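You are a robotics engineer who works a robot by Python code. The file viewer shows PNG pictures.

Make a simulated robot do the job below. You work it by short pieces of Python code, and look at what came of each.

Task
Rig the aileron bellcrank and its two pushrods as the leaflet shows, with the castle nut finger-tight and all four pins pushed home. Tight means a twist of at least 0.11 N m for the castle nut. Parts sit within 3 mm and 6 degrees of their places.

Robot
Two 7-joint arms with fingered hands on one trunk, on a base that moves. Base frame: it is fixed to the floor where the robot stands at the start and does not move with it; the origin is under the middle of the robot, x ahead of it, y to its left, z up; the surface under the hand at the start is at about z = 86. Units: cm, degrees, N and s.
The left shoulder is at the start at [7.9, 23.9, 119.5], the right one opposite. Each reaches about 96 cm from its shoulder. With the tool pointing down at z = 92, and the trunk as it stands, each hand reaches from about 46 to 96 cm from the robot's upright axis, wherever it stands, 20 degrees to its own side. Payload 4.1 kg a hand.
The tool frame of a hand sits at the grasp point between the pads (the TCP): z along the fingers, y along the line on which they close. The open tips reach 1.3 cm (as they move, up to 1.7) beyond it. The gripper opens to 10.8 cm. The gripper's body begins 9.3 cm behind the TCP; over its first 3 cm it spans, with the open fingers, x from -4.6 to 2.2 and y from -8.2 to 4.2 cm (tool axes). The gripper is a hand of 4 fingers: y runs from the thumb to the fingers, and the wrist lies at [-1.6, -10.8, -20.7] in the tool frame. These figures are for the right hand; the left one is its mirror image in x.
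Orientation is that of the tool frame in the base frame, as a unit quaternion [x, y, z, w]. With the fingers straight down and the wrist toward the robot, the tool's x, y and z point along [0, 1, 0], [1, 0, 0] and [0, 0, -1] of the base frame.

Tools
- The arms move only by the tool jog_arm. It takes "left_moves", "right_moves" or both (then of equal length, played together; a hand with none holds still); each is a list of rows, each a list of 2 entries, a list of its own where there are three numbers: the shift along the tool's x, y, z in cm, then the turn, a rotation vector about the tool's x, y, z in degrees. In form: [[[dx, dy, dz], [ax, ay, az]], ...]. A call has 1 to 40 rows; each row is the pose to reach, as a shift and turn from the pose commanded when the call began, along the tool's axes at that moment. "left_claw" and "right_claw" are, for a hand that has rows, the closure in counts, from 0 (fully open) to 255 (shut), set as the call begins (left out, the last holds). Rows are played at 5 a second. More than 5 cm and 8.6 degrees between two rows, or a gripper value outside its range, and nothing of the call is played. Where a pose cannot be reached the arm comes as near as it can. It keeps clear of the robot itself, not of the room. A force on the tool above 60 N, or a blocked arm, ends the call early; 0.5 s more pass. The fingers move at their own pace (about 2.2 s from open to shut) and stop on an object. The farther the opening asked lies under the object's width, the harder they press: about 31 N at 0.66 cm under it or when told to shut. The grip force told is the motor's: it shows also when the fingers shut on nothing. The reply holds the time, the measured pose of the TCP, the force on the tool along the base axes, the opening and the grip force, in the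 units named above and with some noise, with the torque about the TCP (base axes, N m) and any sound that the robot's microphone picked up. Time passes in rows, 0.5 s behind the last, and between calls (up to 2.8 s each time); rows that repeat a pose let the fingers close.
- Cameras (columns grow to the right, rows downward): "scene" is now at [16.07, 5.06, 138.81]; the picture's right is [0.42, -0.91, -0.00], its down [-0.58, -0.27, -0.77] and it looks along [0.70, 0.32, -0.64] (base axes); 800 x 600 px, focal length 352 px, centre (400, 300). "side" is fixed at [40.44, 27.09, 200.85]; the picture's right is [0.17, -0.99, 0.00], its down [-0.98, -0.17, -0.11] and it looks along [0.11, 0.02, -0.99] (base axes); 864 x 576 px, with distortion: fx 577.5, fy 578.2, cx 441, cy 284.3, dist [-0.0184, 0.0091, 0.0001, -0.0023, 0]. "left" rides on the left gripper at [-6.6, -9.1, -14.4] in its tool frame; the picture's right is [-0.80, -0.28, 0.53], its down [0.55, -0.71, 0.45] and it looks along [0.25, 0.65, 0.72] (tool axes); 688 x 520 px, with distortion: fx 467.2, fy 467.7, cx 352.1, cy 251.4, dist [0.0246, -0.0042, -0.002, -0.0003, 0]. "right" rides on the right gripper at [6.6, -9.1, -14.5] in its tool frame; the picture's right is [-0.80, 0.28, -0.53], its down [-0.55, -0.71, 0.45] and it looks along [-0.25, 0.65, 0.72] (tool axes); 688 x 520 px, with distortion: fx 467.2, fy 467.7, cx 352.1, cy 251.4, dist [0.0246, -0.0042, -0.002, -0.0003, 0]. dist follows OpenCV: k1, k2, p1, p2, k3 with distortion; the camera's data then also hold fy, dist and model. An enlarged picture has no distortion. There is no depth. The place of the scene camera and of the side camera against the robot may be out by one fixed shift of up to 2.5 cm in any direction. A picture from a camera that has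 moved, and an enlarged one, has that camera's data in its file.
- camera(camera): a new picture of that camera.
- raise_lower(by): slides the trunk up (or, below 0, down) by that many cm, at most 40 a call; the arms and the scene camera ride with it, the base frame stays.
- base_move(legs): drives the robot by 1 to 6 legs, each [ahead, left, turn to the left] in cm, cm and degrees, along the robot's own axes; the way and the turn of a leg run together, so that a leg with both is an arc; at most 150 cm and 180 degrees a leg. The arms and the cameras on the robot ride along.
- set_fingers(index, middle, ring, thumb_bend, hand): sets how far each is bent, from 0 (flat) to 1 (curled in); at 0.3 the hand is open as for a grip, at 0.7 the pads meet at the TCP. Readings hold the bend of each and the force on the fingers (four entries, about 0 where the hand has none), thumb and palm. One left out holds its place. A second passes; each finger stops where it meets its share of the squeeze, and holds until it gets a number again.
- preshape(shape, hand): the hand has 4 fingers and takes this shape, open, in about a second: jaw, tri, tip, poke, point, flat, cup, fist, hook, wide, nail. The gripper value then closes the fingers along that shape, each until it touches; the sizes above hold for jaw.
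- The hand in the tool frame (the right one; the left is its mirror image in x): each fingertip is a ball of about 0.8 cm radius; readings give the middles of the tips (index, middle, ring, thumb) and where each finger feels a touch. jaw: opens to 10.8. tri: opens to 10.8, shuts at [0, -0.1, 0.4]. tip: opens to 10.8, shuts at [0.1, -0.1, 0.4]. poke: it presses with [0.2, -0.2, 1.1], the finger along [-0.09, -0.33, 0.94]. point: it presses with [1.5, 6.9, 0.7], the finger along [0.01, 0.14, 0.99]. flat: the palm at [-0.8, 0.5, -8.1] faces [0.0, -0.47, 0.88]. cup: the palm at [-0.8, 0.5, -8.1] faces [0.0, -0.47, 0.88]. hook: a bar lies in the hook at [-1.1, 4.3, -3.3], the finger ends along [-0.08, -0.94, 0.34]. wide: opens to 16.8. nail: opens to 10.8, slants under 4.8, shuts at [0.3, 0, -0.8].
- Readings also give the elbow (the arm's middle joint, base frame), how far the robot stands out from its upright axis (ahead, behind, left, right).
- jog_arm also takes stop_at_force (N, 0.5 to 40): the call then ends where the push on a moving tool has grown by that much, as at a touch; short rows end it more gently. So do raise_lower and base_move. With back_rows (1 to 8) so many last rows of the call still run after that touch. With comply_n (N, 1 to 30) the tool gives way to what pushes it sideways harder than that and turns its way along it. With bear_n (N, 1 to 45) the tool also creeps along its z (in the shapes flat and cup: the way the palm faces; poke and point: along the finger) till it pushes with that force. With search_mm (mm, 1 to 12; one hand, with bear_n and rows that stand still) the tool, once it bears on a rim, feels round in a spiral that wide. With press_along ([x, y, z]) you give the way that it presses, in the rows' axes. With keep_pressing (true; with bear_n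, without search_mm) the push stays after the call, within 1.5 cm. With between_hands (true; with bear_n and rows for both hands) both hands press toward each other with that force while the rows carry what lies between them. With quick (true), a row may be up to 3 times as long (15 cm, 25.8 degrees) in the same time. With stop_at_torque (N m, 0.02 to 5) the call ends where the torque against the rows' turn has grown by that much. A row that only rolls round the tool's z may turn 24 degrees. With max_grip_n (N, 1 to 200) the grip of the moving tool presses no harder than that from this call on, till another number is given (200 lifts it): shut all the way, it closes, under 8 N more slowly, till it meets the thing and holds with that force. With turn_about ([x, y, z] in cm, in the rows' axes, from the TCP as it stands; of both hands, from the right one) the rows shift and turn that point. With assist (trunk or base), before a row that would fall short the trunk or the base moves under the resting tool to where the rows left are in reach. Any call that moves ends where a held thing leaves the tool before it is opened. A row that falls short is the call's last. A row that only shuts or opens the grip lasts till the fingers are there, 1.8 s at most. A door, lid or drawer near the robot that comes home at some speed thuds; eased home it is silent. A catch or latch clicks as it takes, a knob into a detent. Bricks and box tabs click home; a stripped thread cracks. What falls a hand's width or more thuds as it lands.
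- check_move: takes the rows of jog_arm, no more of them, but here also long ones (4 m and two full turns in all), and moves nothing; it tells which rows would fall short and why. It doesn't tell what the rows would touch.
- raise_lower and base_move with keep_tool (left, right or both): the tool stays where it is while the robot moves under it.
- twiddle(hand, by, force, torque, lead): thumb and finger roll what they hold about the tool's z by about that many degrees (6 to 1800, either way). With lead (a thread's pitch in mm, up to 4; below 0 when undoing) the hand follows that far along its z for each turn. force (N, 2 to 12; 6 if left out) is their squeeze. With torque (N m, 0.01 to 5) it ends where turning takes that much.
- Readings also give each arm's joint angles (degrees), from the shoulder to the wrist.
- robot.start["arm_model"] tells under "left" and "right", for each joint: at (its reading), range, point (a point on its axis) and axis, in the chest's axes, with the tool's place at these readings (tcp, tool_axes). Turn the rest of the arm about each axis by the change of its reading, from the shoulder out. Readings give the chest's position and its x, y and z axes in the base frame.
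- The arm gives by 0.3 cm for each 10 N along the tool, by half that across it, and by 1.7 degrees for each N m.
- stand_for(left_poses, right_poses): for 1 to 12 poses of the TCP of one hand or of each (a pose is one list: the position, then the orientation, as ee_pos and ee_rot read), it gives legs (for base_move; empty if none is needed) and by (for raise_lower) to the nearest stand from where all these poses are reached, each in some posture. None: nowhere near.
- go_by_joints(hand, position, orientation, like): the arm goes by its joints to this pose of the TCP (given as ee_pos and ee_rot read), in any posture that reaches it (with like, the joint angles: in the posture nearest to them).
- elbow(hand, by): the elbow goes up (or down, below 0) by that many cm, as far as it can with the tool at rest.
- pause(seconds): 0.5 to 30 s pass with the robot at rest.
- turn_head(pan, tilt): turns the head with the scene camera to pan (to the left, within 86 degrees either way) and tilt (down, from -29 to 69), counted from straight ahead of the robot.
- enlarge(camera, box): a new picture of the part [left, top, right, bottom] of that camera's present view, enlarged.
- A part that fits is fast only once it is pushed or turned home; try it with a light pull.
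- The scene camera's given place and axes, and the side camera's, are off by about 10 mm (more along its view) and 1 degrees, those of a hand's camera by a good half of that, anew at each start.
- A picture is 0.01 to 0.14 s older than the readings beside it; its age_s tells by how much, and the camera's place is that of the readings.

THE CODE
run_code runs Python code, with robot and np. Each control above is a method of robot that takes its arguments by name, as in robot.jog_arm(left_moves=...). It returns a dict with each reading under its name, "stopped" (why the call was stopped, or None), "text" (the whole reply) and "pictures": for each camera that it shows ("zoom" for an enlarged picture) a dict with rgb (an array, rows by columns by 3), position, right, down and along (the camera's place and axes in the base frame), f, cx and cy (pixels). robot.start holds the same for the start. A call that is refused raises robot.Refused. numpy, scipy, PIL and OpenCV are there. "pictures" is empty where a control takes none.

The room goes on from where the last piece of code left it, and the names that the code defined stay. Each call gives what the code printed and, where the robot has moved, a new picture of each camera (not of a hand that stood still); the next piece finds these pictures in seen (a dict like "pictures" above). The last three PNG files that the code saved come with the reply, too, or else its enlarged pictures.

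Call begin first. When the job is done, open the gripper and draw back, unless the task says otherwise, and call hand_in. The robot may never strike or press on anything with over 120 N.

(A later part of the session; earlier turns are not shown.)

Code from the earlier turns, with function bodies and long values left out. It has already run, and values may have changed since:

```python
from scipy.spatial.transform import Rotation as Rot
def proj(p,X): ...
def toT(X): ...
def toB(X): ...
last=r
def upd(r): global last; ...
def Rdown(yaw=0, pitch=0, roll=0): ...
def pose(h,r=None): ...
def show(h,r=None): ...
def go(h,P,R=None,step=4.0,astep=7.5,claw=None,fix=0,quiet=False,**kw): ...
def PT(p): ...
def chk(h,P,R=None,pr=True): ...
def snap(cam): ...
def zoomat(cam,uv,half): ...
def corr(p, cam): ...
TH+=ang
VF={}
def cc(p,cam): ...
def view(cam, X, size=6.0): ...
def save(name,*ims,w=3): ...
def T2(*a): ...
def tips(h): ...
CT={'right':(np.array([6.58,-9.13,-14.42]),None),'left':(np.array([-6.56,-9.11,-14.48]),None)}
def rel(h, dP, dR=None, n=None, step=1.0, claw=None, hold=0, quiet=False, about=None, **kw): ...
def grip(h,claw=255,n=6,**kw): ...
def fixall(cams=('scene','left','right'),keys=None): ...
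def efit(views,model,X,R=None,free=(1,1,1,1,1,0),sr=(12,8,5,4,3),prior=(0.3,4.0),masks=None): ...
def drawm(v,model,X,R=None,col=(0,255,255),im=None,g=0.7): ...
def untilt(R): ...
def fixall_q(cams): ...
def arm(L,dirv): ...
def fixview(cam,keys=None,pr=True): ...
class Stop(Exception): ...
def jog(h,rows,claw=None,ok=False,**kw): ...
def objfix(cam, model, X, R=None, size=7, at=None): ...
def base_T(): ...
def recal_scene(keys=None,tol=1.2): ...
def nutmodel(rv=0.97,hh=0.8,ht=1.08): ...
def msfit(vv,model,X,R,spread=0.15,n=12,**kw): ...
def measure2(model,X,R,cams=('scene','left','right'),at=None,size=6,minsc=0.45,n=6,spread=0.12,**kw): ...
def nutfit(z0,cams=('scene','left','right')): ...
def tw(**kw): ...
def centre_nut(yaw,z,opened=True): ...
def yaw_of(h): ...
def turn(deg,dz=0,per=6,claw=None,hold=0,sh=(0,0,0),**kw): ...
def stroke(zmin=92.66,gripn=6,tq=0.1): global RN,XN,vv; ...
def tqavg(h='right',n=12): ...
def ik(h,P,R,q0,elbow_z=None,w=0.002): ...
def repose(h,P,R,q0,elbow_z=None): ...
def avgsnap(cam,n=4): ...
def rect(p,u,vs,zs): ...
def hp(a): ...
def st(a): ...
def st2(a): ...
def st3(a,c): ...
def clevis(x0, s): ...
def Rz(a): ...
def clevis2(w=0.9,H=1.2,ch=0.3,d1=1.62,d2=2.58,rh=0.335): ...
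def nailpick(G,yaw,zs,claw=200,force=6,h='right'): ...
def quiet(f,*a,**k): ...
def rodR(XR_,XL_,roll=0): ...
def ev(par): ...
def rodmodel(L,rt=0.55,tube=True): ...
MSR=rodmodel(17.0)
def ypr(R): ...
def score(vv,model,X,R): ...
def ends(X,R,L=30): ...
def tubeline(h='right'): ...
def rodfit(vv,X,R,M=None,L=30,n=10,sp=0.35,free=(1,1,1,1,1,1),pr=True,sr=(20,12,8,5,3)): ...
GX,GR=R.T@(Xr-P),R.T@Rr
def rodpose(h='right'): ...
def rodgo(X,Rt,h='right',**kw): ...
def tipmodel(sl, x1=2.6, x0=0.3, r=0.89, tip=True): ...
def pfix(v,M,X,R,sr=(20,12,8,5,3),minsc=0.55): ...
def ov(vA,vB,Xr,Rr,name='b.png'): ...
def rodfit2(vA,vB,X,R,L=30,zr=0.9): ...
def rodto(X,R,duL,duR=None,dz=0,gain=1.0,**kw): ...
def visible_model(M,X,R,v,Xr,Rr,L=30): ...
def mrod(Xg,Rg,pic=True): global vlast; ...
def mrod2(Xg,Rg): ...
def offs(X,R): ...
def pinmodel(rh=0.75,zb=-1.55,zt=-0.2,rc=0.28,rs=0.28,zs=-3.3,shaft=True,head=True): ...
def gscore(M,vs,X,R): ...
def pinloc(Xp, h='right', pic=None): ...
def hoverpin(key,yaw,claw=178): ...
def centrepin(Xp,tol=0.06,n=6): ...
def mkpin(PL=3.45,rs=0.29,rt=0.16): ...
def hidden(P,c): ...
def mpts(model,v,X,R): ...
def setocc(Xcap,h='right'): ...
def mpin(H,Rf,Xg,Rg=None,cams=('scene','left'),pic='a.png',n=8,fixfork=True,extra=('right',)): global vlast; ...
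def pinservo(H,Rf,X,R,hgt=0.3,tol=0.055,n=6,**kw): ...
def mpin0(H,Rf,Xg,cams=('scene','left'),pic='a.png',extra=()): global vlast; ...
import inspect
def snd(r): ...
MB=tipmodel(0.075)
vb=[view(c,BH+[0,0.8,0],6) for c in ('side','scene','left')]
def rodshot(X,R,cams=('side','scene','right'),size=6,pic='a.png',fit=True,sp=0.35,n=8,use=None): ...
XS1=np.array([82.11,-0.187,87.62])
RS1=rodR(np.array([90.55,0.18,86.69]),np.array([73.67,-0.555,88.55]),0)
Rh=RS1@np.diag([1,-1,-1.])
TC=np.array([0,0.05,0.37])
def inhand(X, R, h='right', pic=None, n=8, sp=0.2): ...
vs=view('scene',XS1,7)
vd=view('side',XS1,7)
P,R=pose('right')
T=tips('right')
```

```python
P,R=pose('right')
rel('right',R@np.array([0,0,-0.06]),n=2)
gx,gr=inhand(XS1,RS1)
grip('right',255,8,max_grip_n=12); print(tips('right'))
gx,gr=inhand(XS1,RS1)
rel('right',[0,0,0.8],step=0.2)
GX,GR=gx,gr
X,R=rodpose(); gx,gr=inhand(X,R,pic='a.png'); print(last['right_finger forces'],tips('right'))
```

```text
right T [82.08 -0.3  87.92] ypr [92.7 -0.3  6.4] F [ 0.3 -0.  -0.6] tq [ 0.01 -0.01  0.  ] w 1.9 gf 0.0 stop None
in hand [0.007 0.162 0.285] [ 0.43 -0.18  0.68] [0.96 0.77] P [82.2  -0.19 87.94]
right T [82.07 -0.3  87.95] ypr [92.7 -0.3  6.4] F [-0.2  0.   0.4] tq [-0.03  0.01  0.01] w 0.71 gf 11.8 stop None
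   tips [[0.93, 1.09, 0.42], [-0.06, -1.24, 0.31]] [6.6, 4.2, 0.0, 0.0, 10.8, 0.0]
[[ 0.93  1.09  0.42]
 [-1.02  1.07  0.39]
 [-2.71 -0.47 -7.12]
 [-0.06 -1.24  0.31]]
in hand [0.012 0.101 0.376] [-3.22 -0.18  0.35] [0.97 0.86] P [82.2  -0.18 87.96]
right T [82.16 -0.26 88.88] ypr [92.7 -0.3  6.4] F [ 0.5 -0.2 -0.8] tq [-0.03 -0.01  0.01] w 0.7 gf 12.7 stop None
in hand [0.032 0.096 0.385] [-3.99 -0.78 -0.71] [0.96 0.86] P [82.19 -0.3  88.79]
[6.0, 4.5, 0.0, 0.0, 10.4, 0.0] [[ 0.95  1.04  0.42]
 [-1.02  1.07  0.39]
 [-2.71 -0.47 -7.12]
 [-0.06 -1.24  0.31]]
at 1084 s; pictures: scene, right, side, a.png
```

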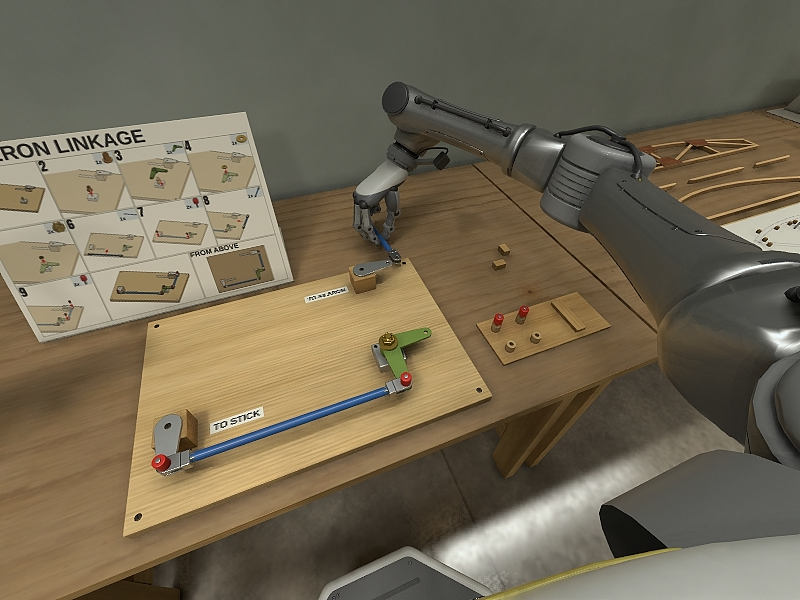

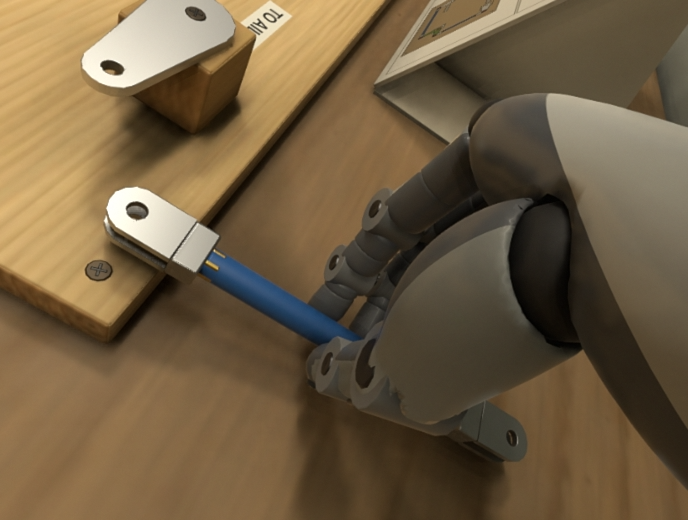

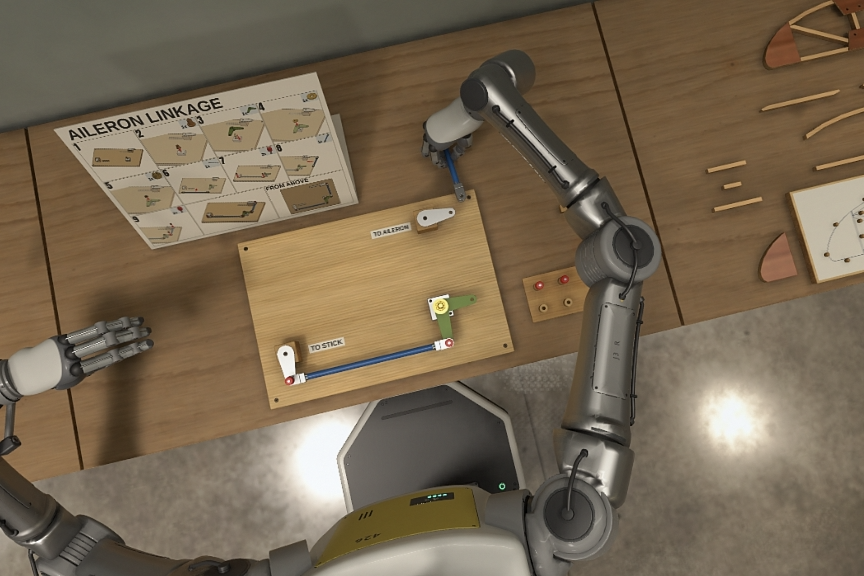

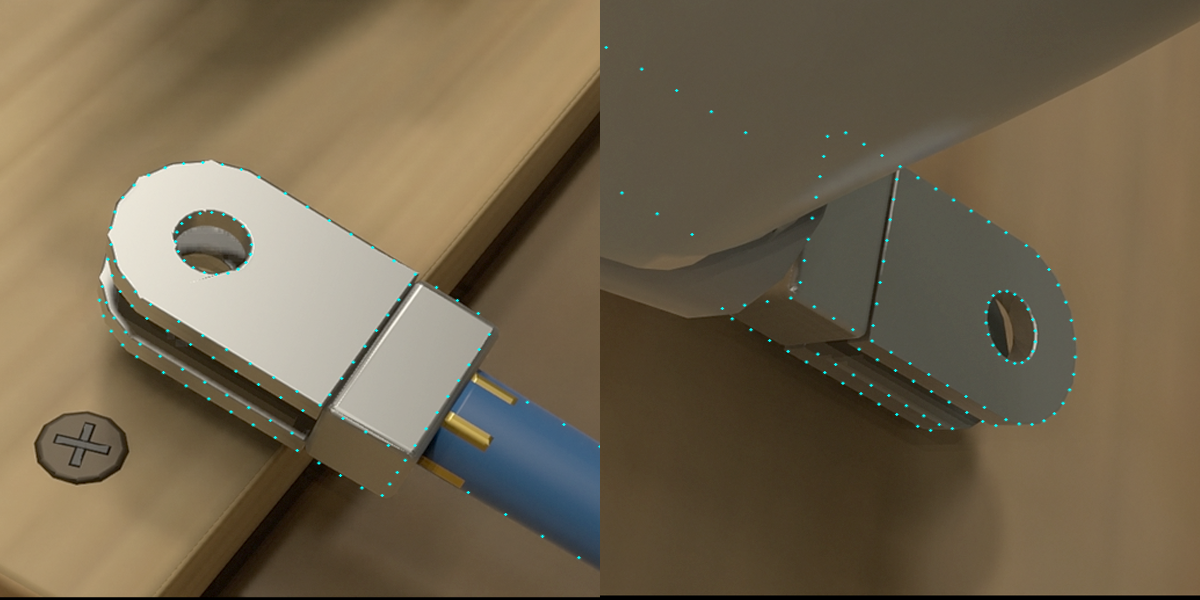

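```python
GX,GR=gx,gr
R180=Rz(180)
rodgo([82.1,-1.5,91.5],R180,step=0.8,astep=2)
rodgo([80,-2.2,95],R180,step=1.2)
X,R=rodpose(); GX,GR=inhand(X,R)
rodgo([62.09,-1.8,95],R180,step=1.5)
rodgo([62.09,-1.0,92.0],R180,step=0.8,stop_at_force=3)
X,R=rodpose(); GX,GR=inhand(X,R,pic='a.png')
Rl=Rdown(-95,-44); Pl=np.array([68.5,27.5,100.0]); print((Pl+Rl@CT['left'][0]).round(1)); chk('left',Pl,Rl)
go('left',[64,42,106],Rdown(-92,-44),step=3)
go('left',Pl,Rl,step=2.5,stop_at_force=5)
```

```text
right T [82.17 -1.43 91.73] ypr [89.   4.1  0.7] F [ 0.2  0.2 -1.3] tq [ 0.    0.01 -0.02] w 0.73 gf 11.4 stop None
right T [79.94 -2.61 95.51] ypr [89.5  4.   0.9] F [ 0.2  0.7 -0.9] tq [0.01 0.02 0.  ] w 0.69 gf 11.7 stop None
in hand [0.034 0.049 0.381] [-5.29 -1.07 -1.93] [0.98 0.81] P [80.08 -2.62 95.52]
right T [62.34 -1.63 95.33] ypr [87.9  5.3  1. ] F [-0.1  0.7 -1.2] tq [0.   0.03 0.02] w 0.71 gf 12.1 stop None
right T [61.98 -1.07 92.44] ypr [88.4  5.3  0.8] F [ 0.1 -0.2 -0.5] tq [-0.02 -0.02  0.01] w 0.77 gf 12.3 stop None
in hand [-0.002  0.068  0.376] [-5.65 -0.86 -0.65] [0.96 0.85] P [61.94 -1.01 92.35]
[ 63.4  44.6 104.1]
every row is in reach
left fingertips at the last pose, as now bent (base frame): [[52.6, 48.1, 103.5], [54.4, 48.4, 104.0], [56.0, 49.2, 104.3], [51.3, 56.8, 95.6]]
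left T [ 63.81  41.77 106.11] ypr [-91.9 -44.2  -0. ] F [-0.6  0.1  0.8] tq [0.03 0.02 0.02] w 10.55 gf 0.1 stop None
left T [68.5  27.53 99.95] ypr [-95.  -43.8   0.3] F [-0.4 -0.4  0.1] tq [ 0.02 -0.01 -0.03] w 10.55 gf 0.2 stop None
at 1101 s; pictures: scene, right, left, side, a.png
```

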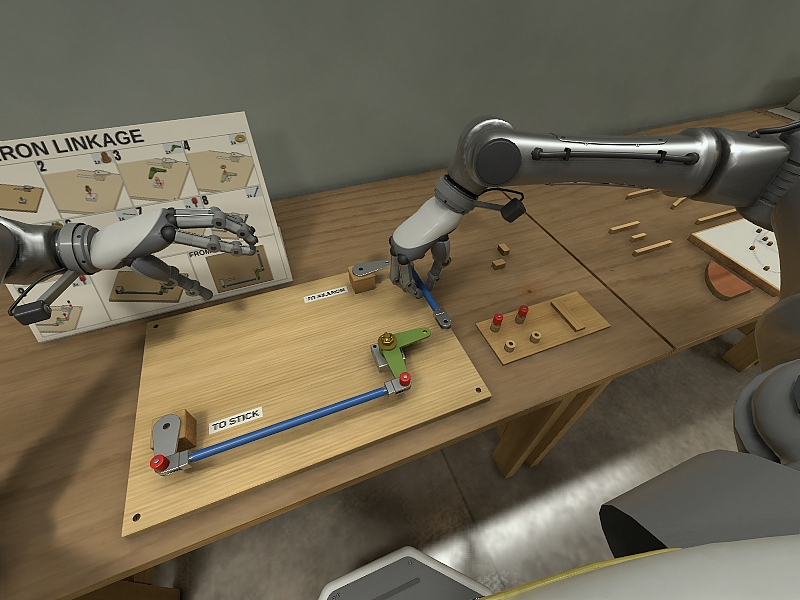

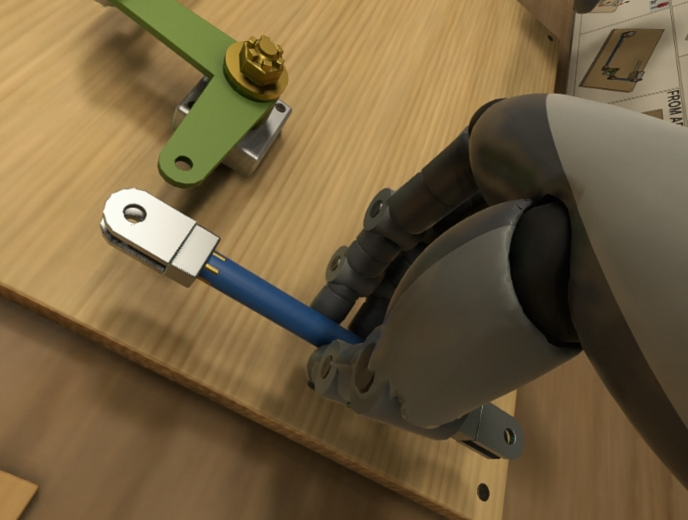

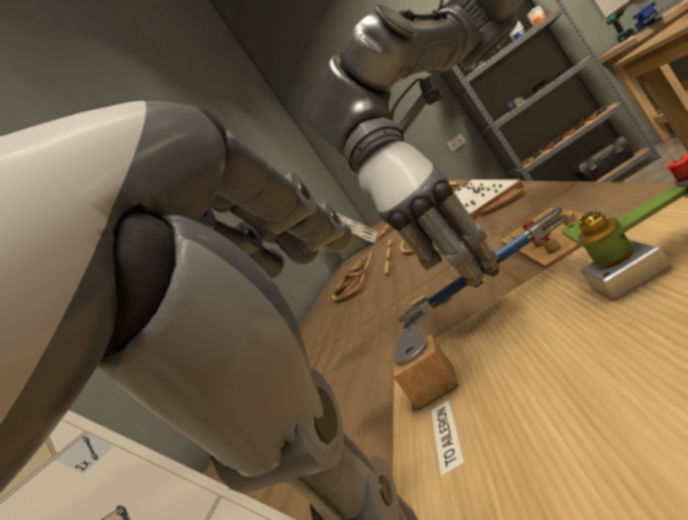

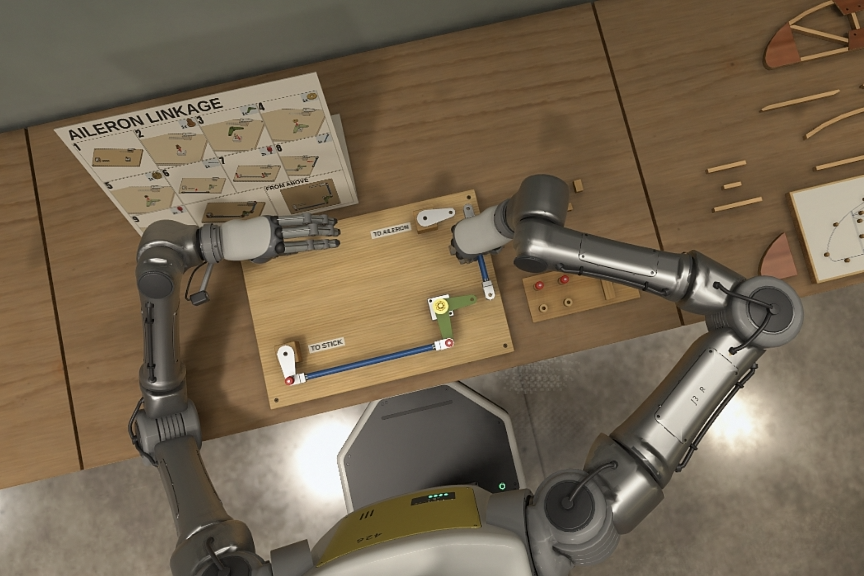

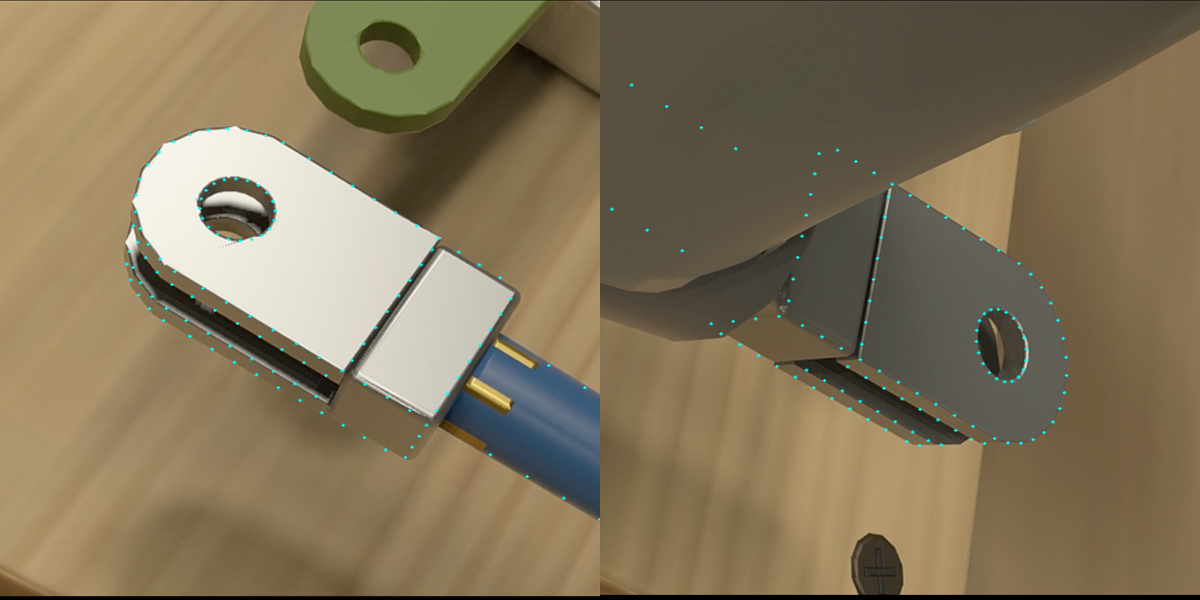

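```python
AH=np.array([70.636,2.223,91.80]); RA=Rz(89.85)
vb0=vb[0]; BH=np.array([53.539,2.176,91.79]); RB=Rz(89.57)
MBs=tipmodel(0.075,x1=2.4); MAs2=tipmodel(0.145,x1=2.4); MBt=tipmodel(0.075,x1=1.0,x0=0.1)
TF=BH-[0,0,0.2]; TB=AH-[0,0,0.2]
def msr(X,R,pic='a.png',camsF=('side','scene','right','left'),camsB=('side','left'),useF=(0,1,2),fix=True,size=6.5):
    f=X+R[:,0]*8.5; b=X-R[:,0]*8.5
    VF.pop('right',None)
    vF=[view(c,(f+TF)/2+[0.4,0.2,0],size) for c in camsF]; vB=[view(c,(b+TB)/2+[-0.4,0.2,0],size) for c in camsB]
    if fix:
        for v in vF:
            if v['cam']!='side': pfix(v,MBs if v['cam']!='left' else MBt,BH,RB,sr=(30,20,12,8,5,3) if v['cam']!='scene' else (20,12,8,5,3))
        for v in vB:
            if v['cam']!='side': pfix(v,MAs2,AH,RA,sr=(30,20,12,8,5,3))
        print([v.get('fix') for v in vF+vB])
    X,R=rodfit2([vF[i] for i in useF],vB,X,R,L=17,zr=0.6)
    f=X+R[:,0]*8.5; b=X-R[:,0]*8.5
    print('   front',(f-TF).round(3),'back',(b-TB).round(3),'roll',ypr(R)[2])
    save(pic,*[drawm(v,MBs,BH,RB,(255,0,255),drawm(v,MSR,X,R)) for v in vF],*[drawm(v,MAs2,AH,RA,(255,0,255),drawm(v,MSR,X,R)) for v in vB],w=3)
    globals()['vlast']=vF+vB
    return X,R
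fixall(['scene','left'])
Xr,Rr=msr(*rodpose())
```

```text
fix scene ['cFR', 'cBL', 's1'] of 3 [-0.002 -0.135 -0.19 ] [-0.06   0.076 -0.05 ] chi 10.2
fix left ['s1', 'apiv'] of 2 [-0.014  0.075 -0.022] [ 0.018 -0.053 -0.027] chi 1.8
[None, (array([ 0.037, -0.019]), 0.99), (array([-0.069, -0.041]), 1.0), (array([ 0.02 , -0.012]), 0.97), None, (array([-0.02 , -0.005]), 0.99)]
rod [61.985 -1.182 92.052] [-179.76   -1.71   -0.93] L [53.489 -1.217 92.306] R [70.481 -1.146 91.798] [0.98 0.93 0.98 0.77 0.89]
   front [-0.05  -3.393  0.716] back [-0.155 -3.369  0.198] roll -0.93
at 1101 s; pictures: a.png
```

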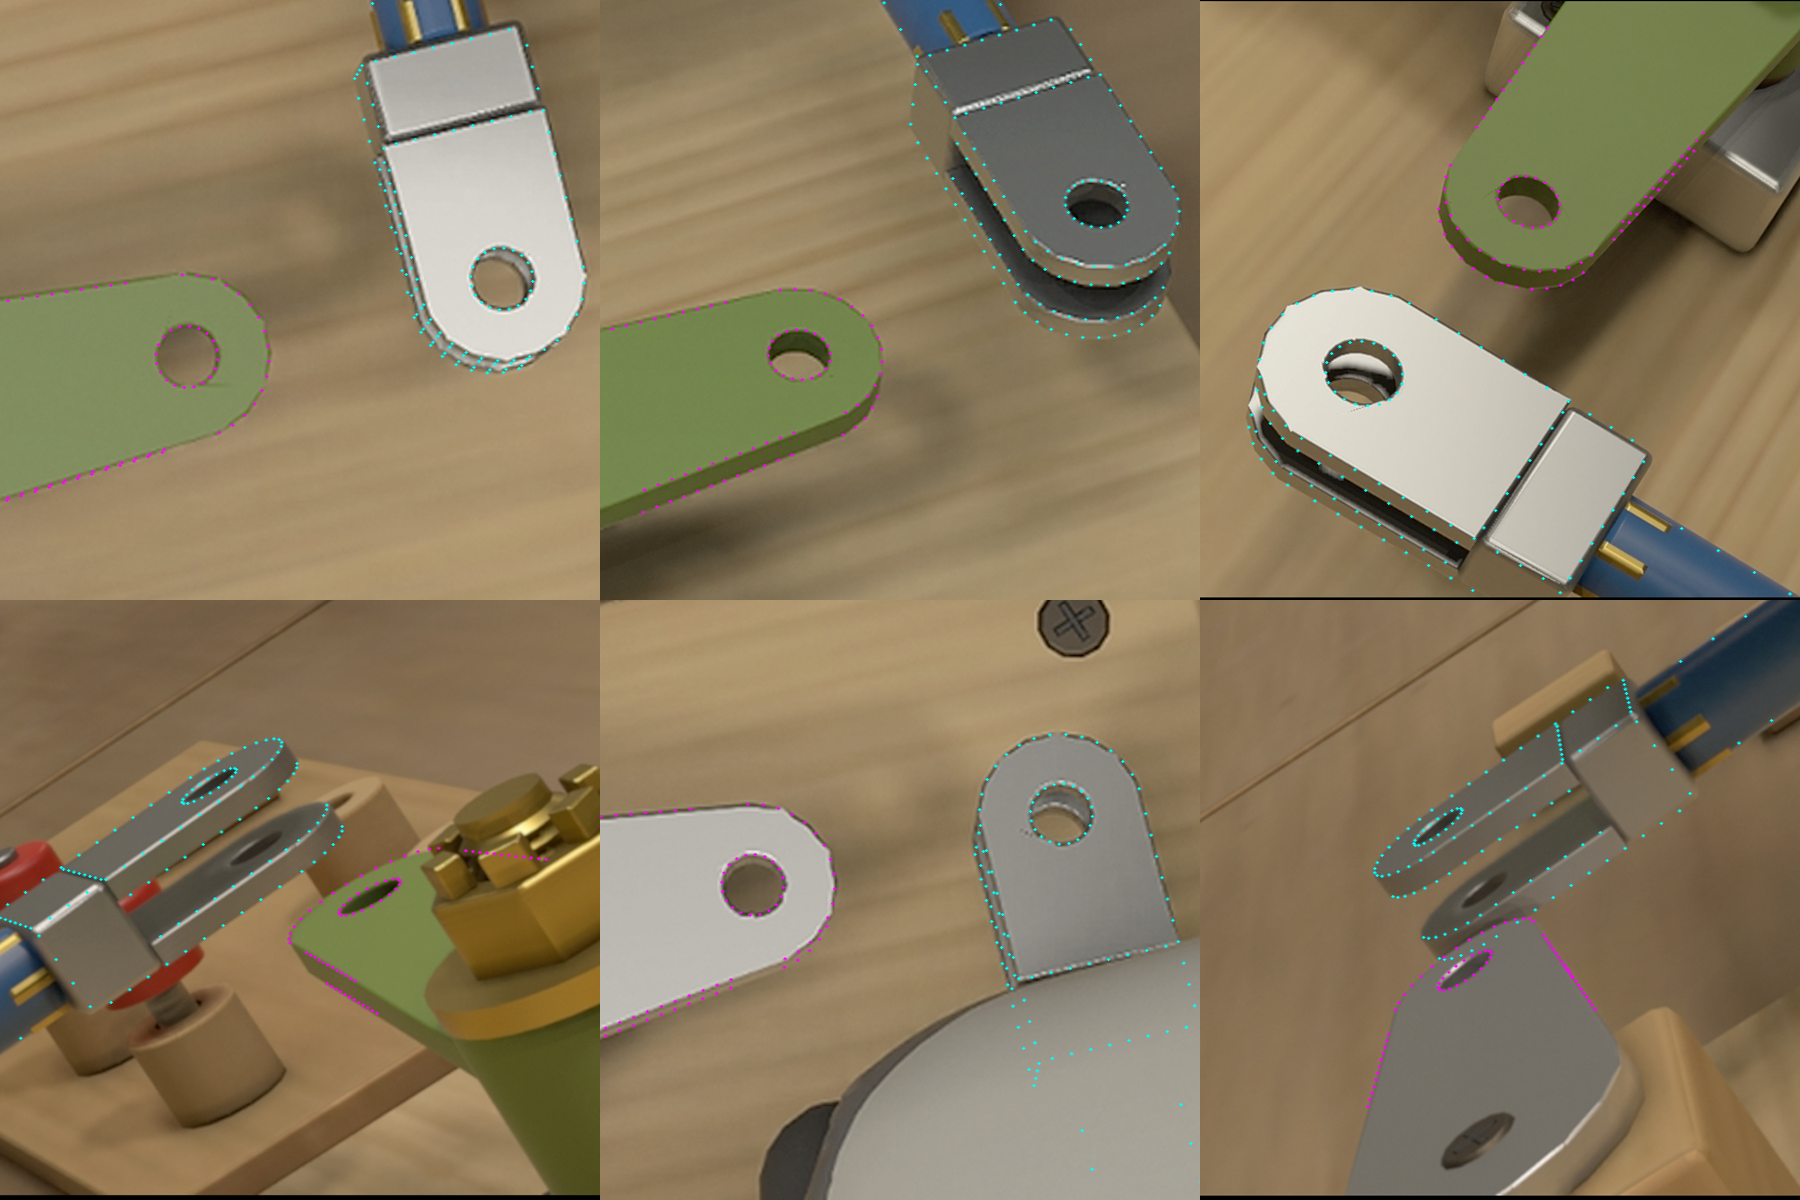

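```python
RT=rodR(TB,TF,0); XT=(TF+TB)/2
def srto(X,R,dv,g=1.0,ga=1.0,gv=None,**kw):
    d=(XT+[0,dv,0]-X); d=d*[g,g if gv is None else gv,g]; a=Rot.from_matrix(RT@R.T).as_rotvec(degrees=True)*ga
    r=rel('right',d,a,n=max(2,int(np.ceil(np.linalg.norm(d)/0.25))),about=X,quiet=True,**kw)
    return X+d,Rot.from_rotvec(a,degrees=True).as_matrix()@R,r
Xr,Rr,r=srto(Xr,Rr,-2.25,g=0.9,ga=0.9,stop_at_force=3)
Xr,Rr=msr(Xr,Rr,useF=(0,1,2,3))
```

```text
[None, (array([0., 0.]), 0.0), (array([0., 0.]), 0.0), (array([0., 0.]), 0.0), None, (array([0., 0.]), 0.0)]
rod [62.077 -0.164 90.741] [-179.84   -0.14   -0.09] L [53.577 -0.188 90.762] R [70.577 -0.139 90.72 ] [0. 0. 0. 0. 0. 0.]
   front [ 0.038 -2.364 -0.828] back [-0.059 -2.362 -0.88 ] roll -0.09
at 1104 s; pictures: scene, right, side, a.png
```

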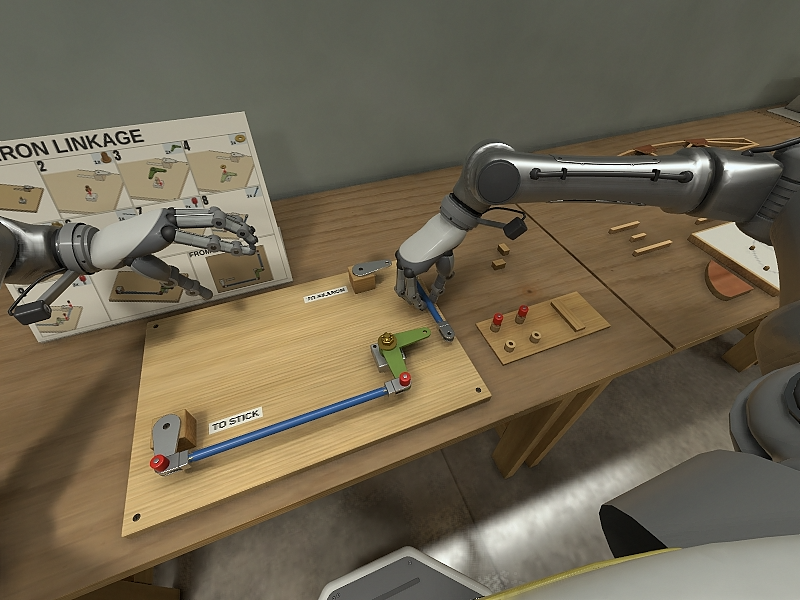

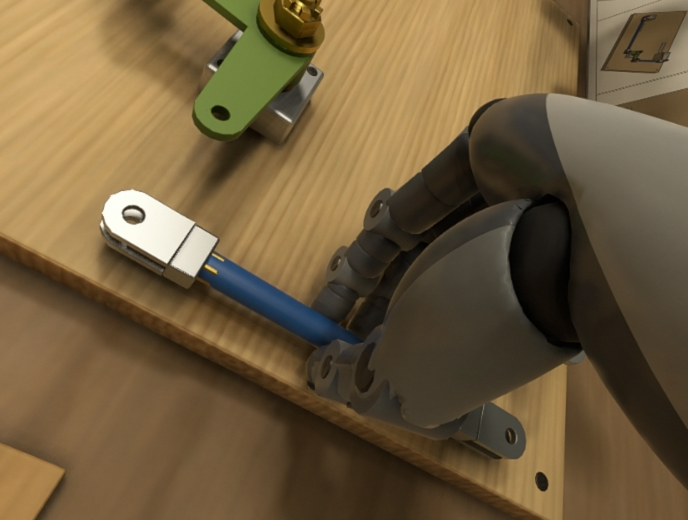

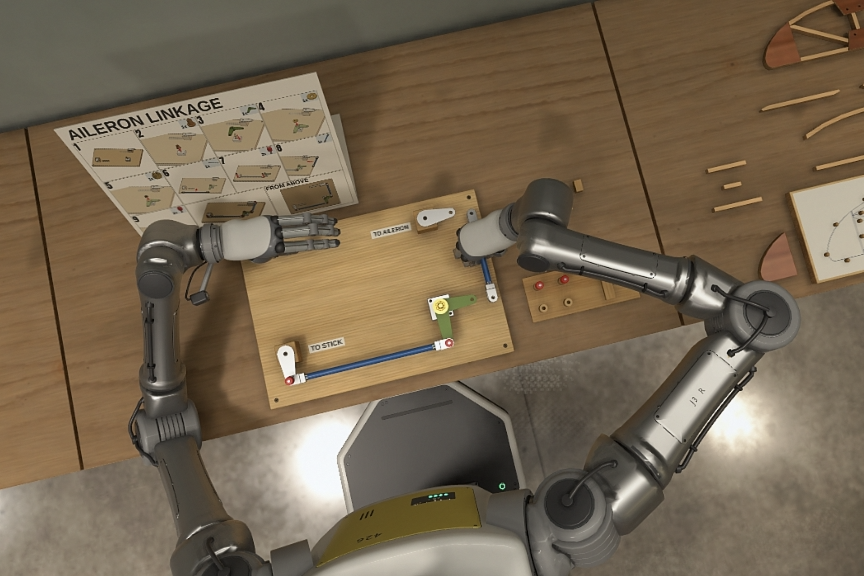

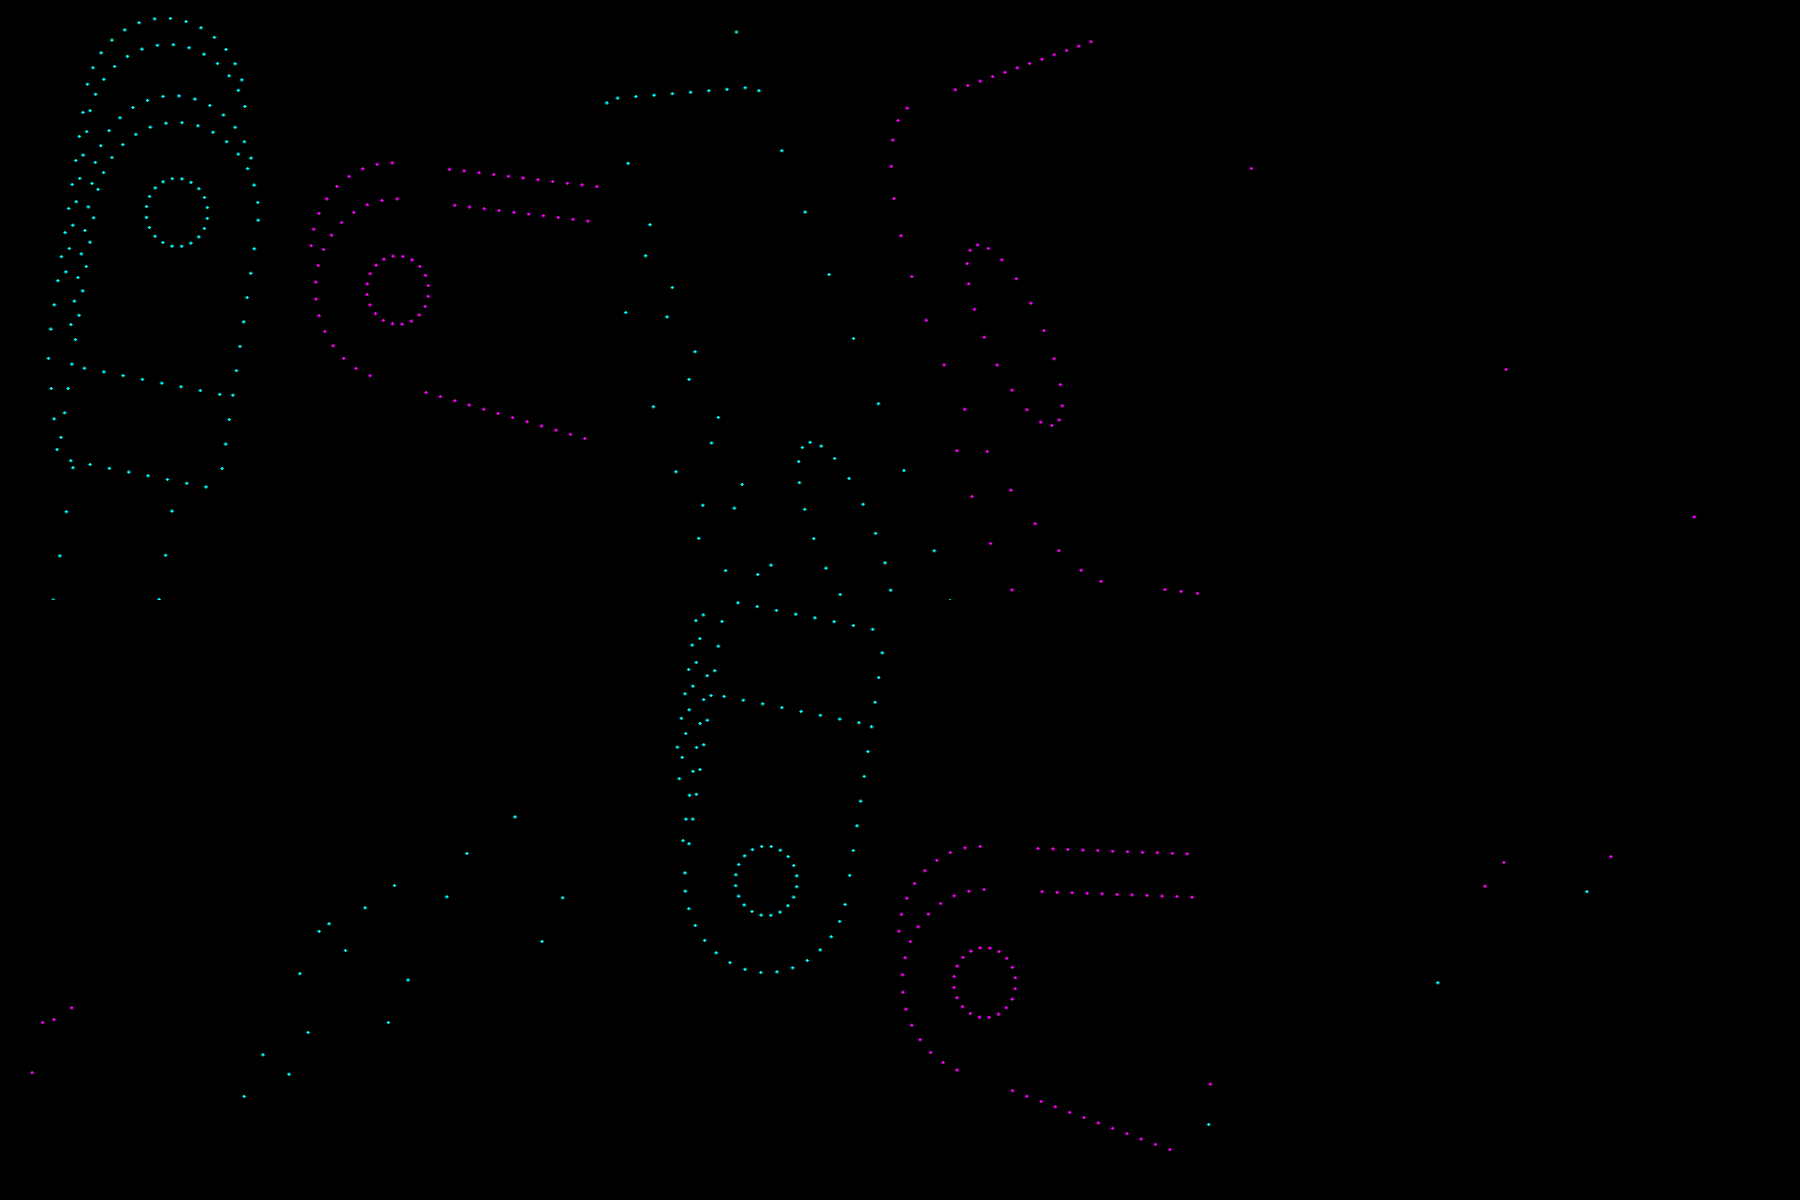

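```python
import types
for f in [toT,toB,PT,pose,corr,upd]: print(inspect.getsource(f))
mine={'RT','XT','TF','TB','RB','RA','T','G','NP','PB','TC','Rl','Pl','MB','MAH','BH','R180','XS','RS','XS1','RS1','Rh','Rk','fw','OFFP','RfR','Rg','Rp','piv','Gp','MBs','MAs2','MBt','va','vb','vs','vd','vr','f','z','d','v','v2','gx','gr','X','R','P','a','b','nm','Xr','Rr','vv','Xc','snd','AH2','r'}
def names(c):
    s=set(c.co_names)
    for k in c.co_consts:
        if isinstance(k,types.CodeType): s|=names(k)
    return s
for n,fn in list(globals().items()):
    if isinstance(fn,types.FunctionType) and fn.__globals__ is globals():
        u=names(fn.__code__)&mine-{'T'}
        if u: print(n,u)
print(np.degrees(TH), last['right_ee_pos'] if 'right_ee_pos' in last else list(last.keys()))
```

```text
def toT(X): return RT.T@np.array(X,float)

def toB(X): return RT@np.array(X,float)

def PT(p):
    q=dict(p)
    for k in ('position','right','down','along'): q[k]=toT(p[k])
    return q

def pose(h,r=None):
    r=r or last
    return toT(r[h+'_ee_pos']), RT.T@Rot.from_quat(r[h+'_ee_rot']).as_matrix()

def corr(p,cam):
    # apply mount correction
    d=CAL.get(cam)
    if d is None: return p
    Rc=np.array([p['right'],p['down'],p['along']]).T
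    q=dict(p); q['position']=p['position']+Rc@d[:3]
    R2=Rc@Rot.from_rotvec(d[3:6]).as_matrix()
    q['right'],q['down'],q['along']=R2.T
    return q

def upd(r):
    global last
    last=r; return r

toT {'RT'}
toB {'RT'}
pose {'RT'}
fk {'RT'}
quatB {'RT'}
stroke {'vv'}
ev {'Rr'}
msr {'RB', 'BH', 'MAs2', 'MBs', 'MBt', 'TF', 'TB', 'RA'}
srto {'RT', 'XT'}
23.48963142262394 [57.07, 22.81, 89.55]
at 1104 s; pictures: none, as the robot has not moved
```

```python
RRT=rodR(TB,TF,0)
RT=Rot.from_euler('z',TH).as_matrix()
def srto(X,R,dv,g=1.0,ga=1.0,gv=None,**kw):
    d=(XT+[0,dv,0]-X); d=d*[g,g if gv is None else gv,g]; a=Rot.from_matrix(RRT@R.T).as_rotvec(degrees=True)*ga
    r=rel('right',d,a,n=max(2,int(np.ceil(np.linalg.norm(d)/0.25))),about=X,quiet=True,**kw)
    return X+d,Rot.from_rotvec(a,degrees=True).as_matrix()@R,r
show('right'); show('left'); print(cc(snap('side'),'side')['position'].round(2), base_T())
v=view('side',BH,6); print(quiet(efit,[v],MB,BH,RB,free=(1,1,0,0,0,1),sr=(20,12,8,5,3),prior=(0.5,4))[0].round(3),BH)
X,R=rodpose(); GX,GR=inhand(X,R,pic='a.png'); print(rodpose()[0].round(2),ypr(rodpose()[1]))
```

```text
right T [61.43 -1.83 89.55] ypr [88.4  3.8  1.9] F [-0.8  0.7 -0.8] tq [ 0.03 -0.01  0.02] w 0.87 gf 12.0 stop None
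left T [68.52 27.51 99.96] ypr [-95.  -43.8   0.3] F [-0.3  0.   0. ] tq [ 0.03 -0.01 -0.04] w 10.55 gf 0.1 stop None
[ 46.56   9.99 199.78] (array([10.606, 21.167]), np.float64(-0.18963142262393973))
[53.533  2.167 91.79 ] [53.539  2.176 91.79 ]
in hand [0.016 0.032 0.355] [-6.59  0.15 -2.02] [0.97 0.81] P [61.68 -1.91 89.45]
[61.41 -1.82 89.19] [-179.72   -2.08   -2.83]
at 1104 s; pictures: a.png
```

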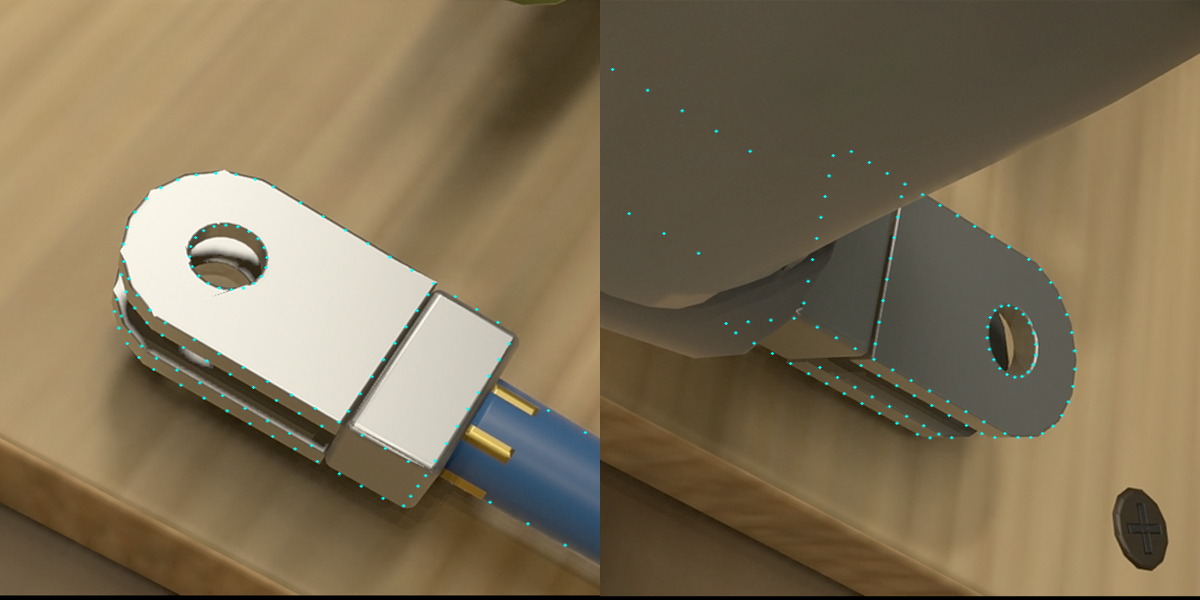

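```python
rodgo(XT+[0,-2.8,0],RRT,step=0.5,astep=1.5,stop_at_force=3)
fixview('scene')
Xr,Rr=msr(*rodpose(),useF=(0,1,2,3))
```

```text
right T [62.15 -0.27 91.08] ypr [88.2  6.8  0. ] F [-0.1  0.  -1.1] tq [-0.01  0.04 -0.03] w 0.86 gf 12.2 stop None
fix scene ['cFR', 'cBL', 's1'] of 3 [-0.003 -0.147 -0.191] [-0.063  0.075 -0.048] chi 11.0
[None, (array([ 0.035, -0.014]), 1.0), (array([ 0.087, -0.011]), 1.0), (array([0.03 , 0.002]), 0.98), None, (array([-0.024,  0.018]), 0.97)]
rod [62.293 -0.402 90.644] [179.56  -0.11  -0.15] L [53.793 -0.336 90.66 ] R [70.792 -0.467 90.628] [0.95 0.94 0.99 0.71 0.77 0.61]
   front [ 0.254 -2.512 -0.93 ] back [ 0.156 -2.69  -0.972] roll -0.15
at 1105 s; pictures: scene, right, side, a.png
```

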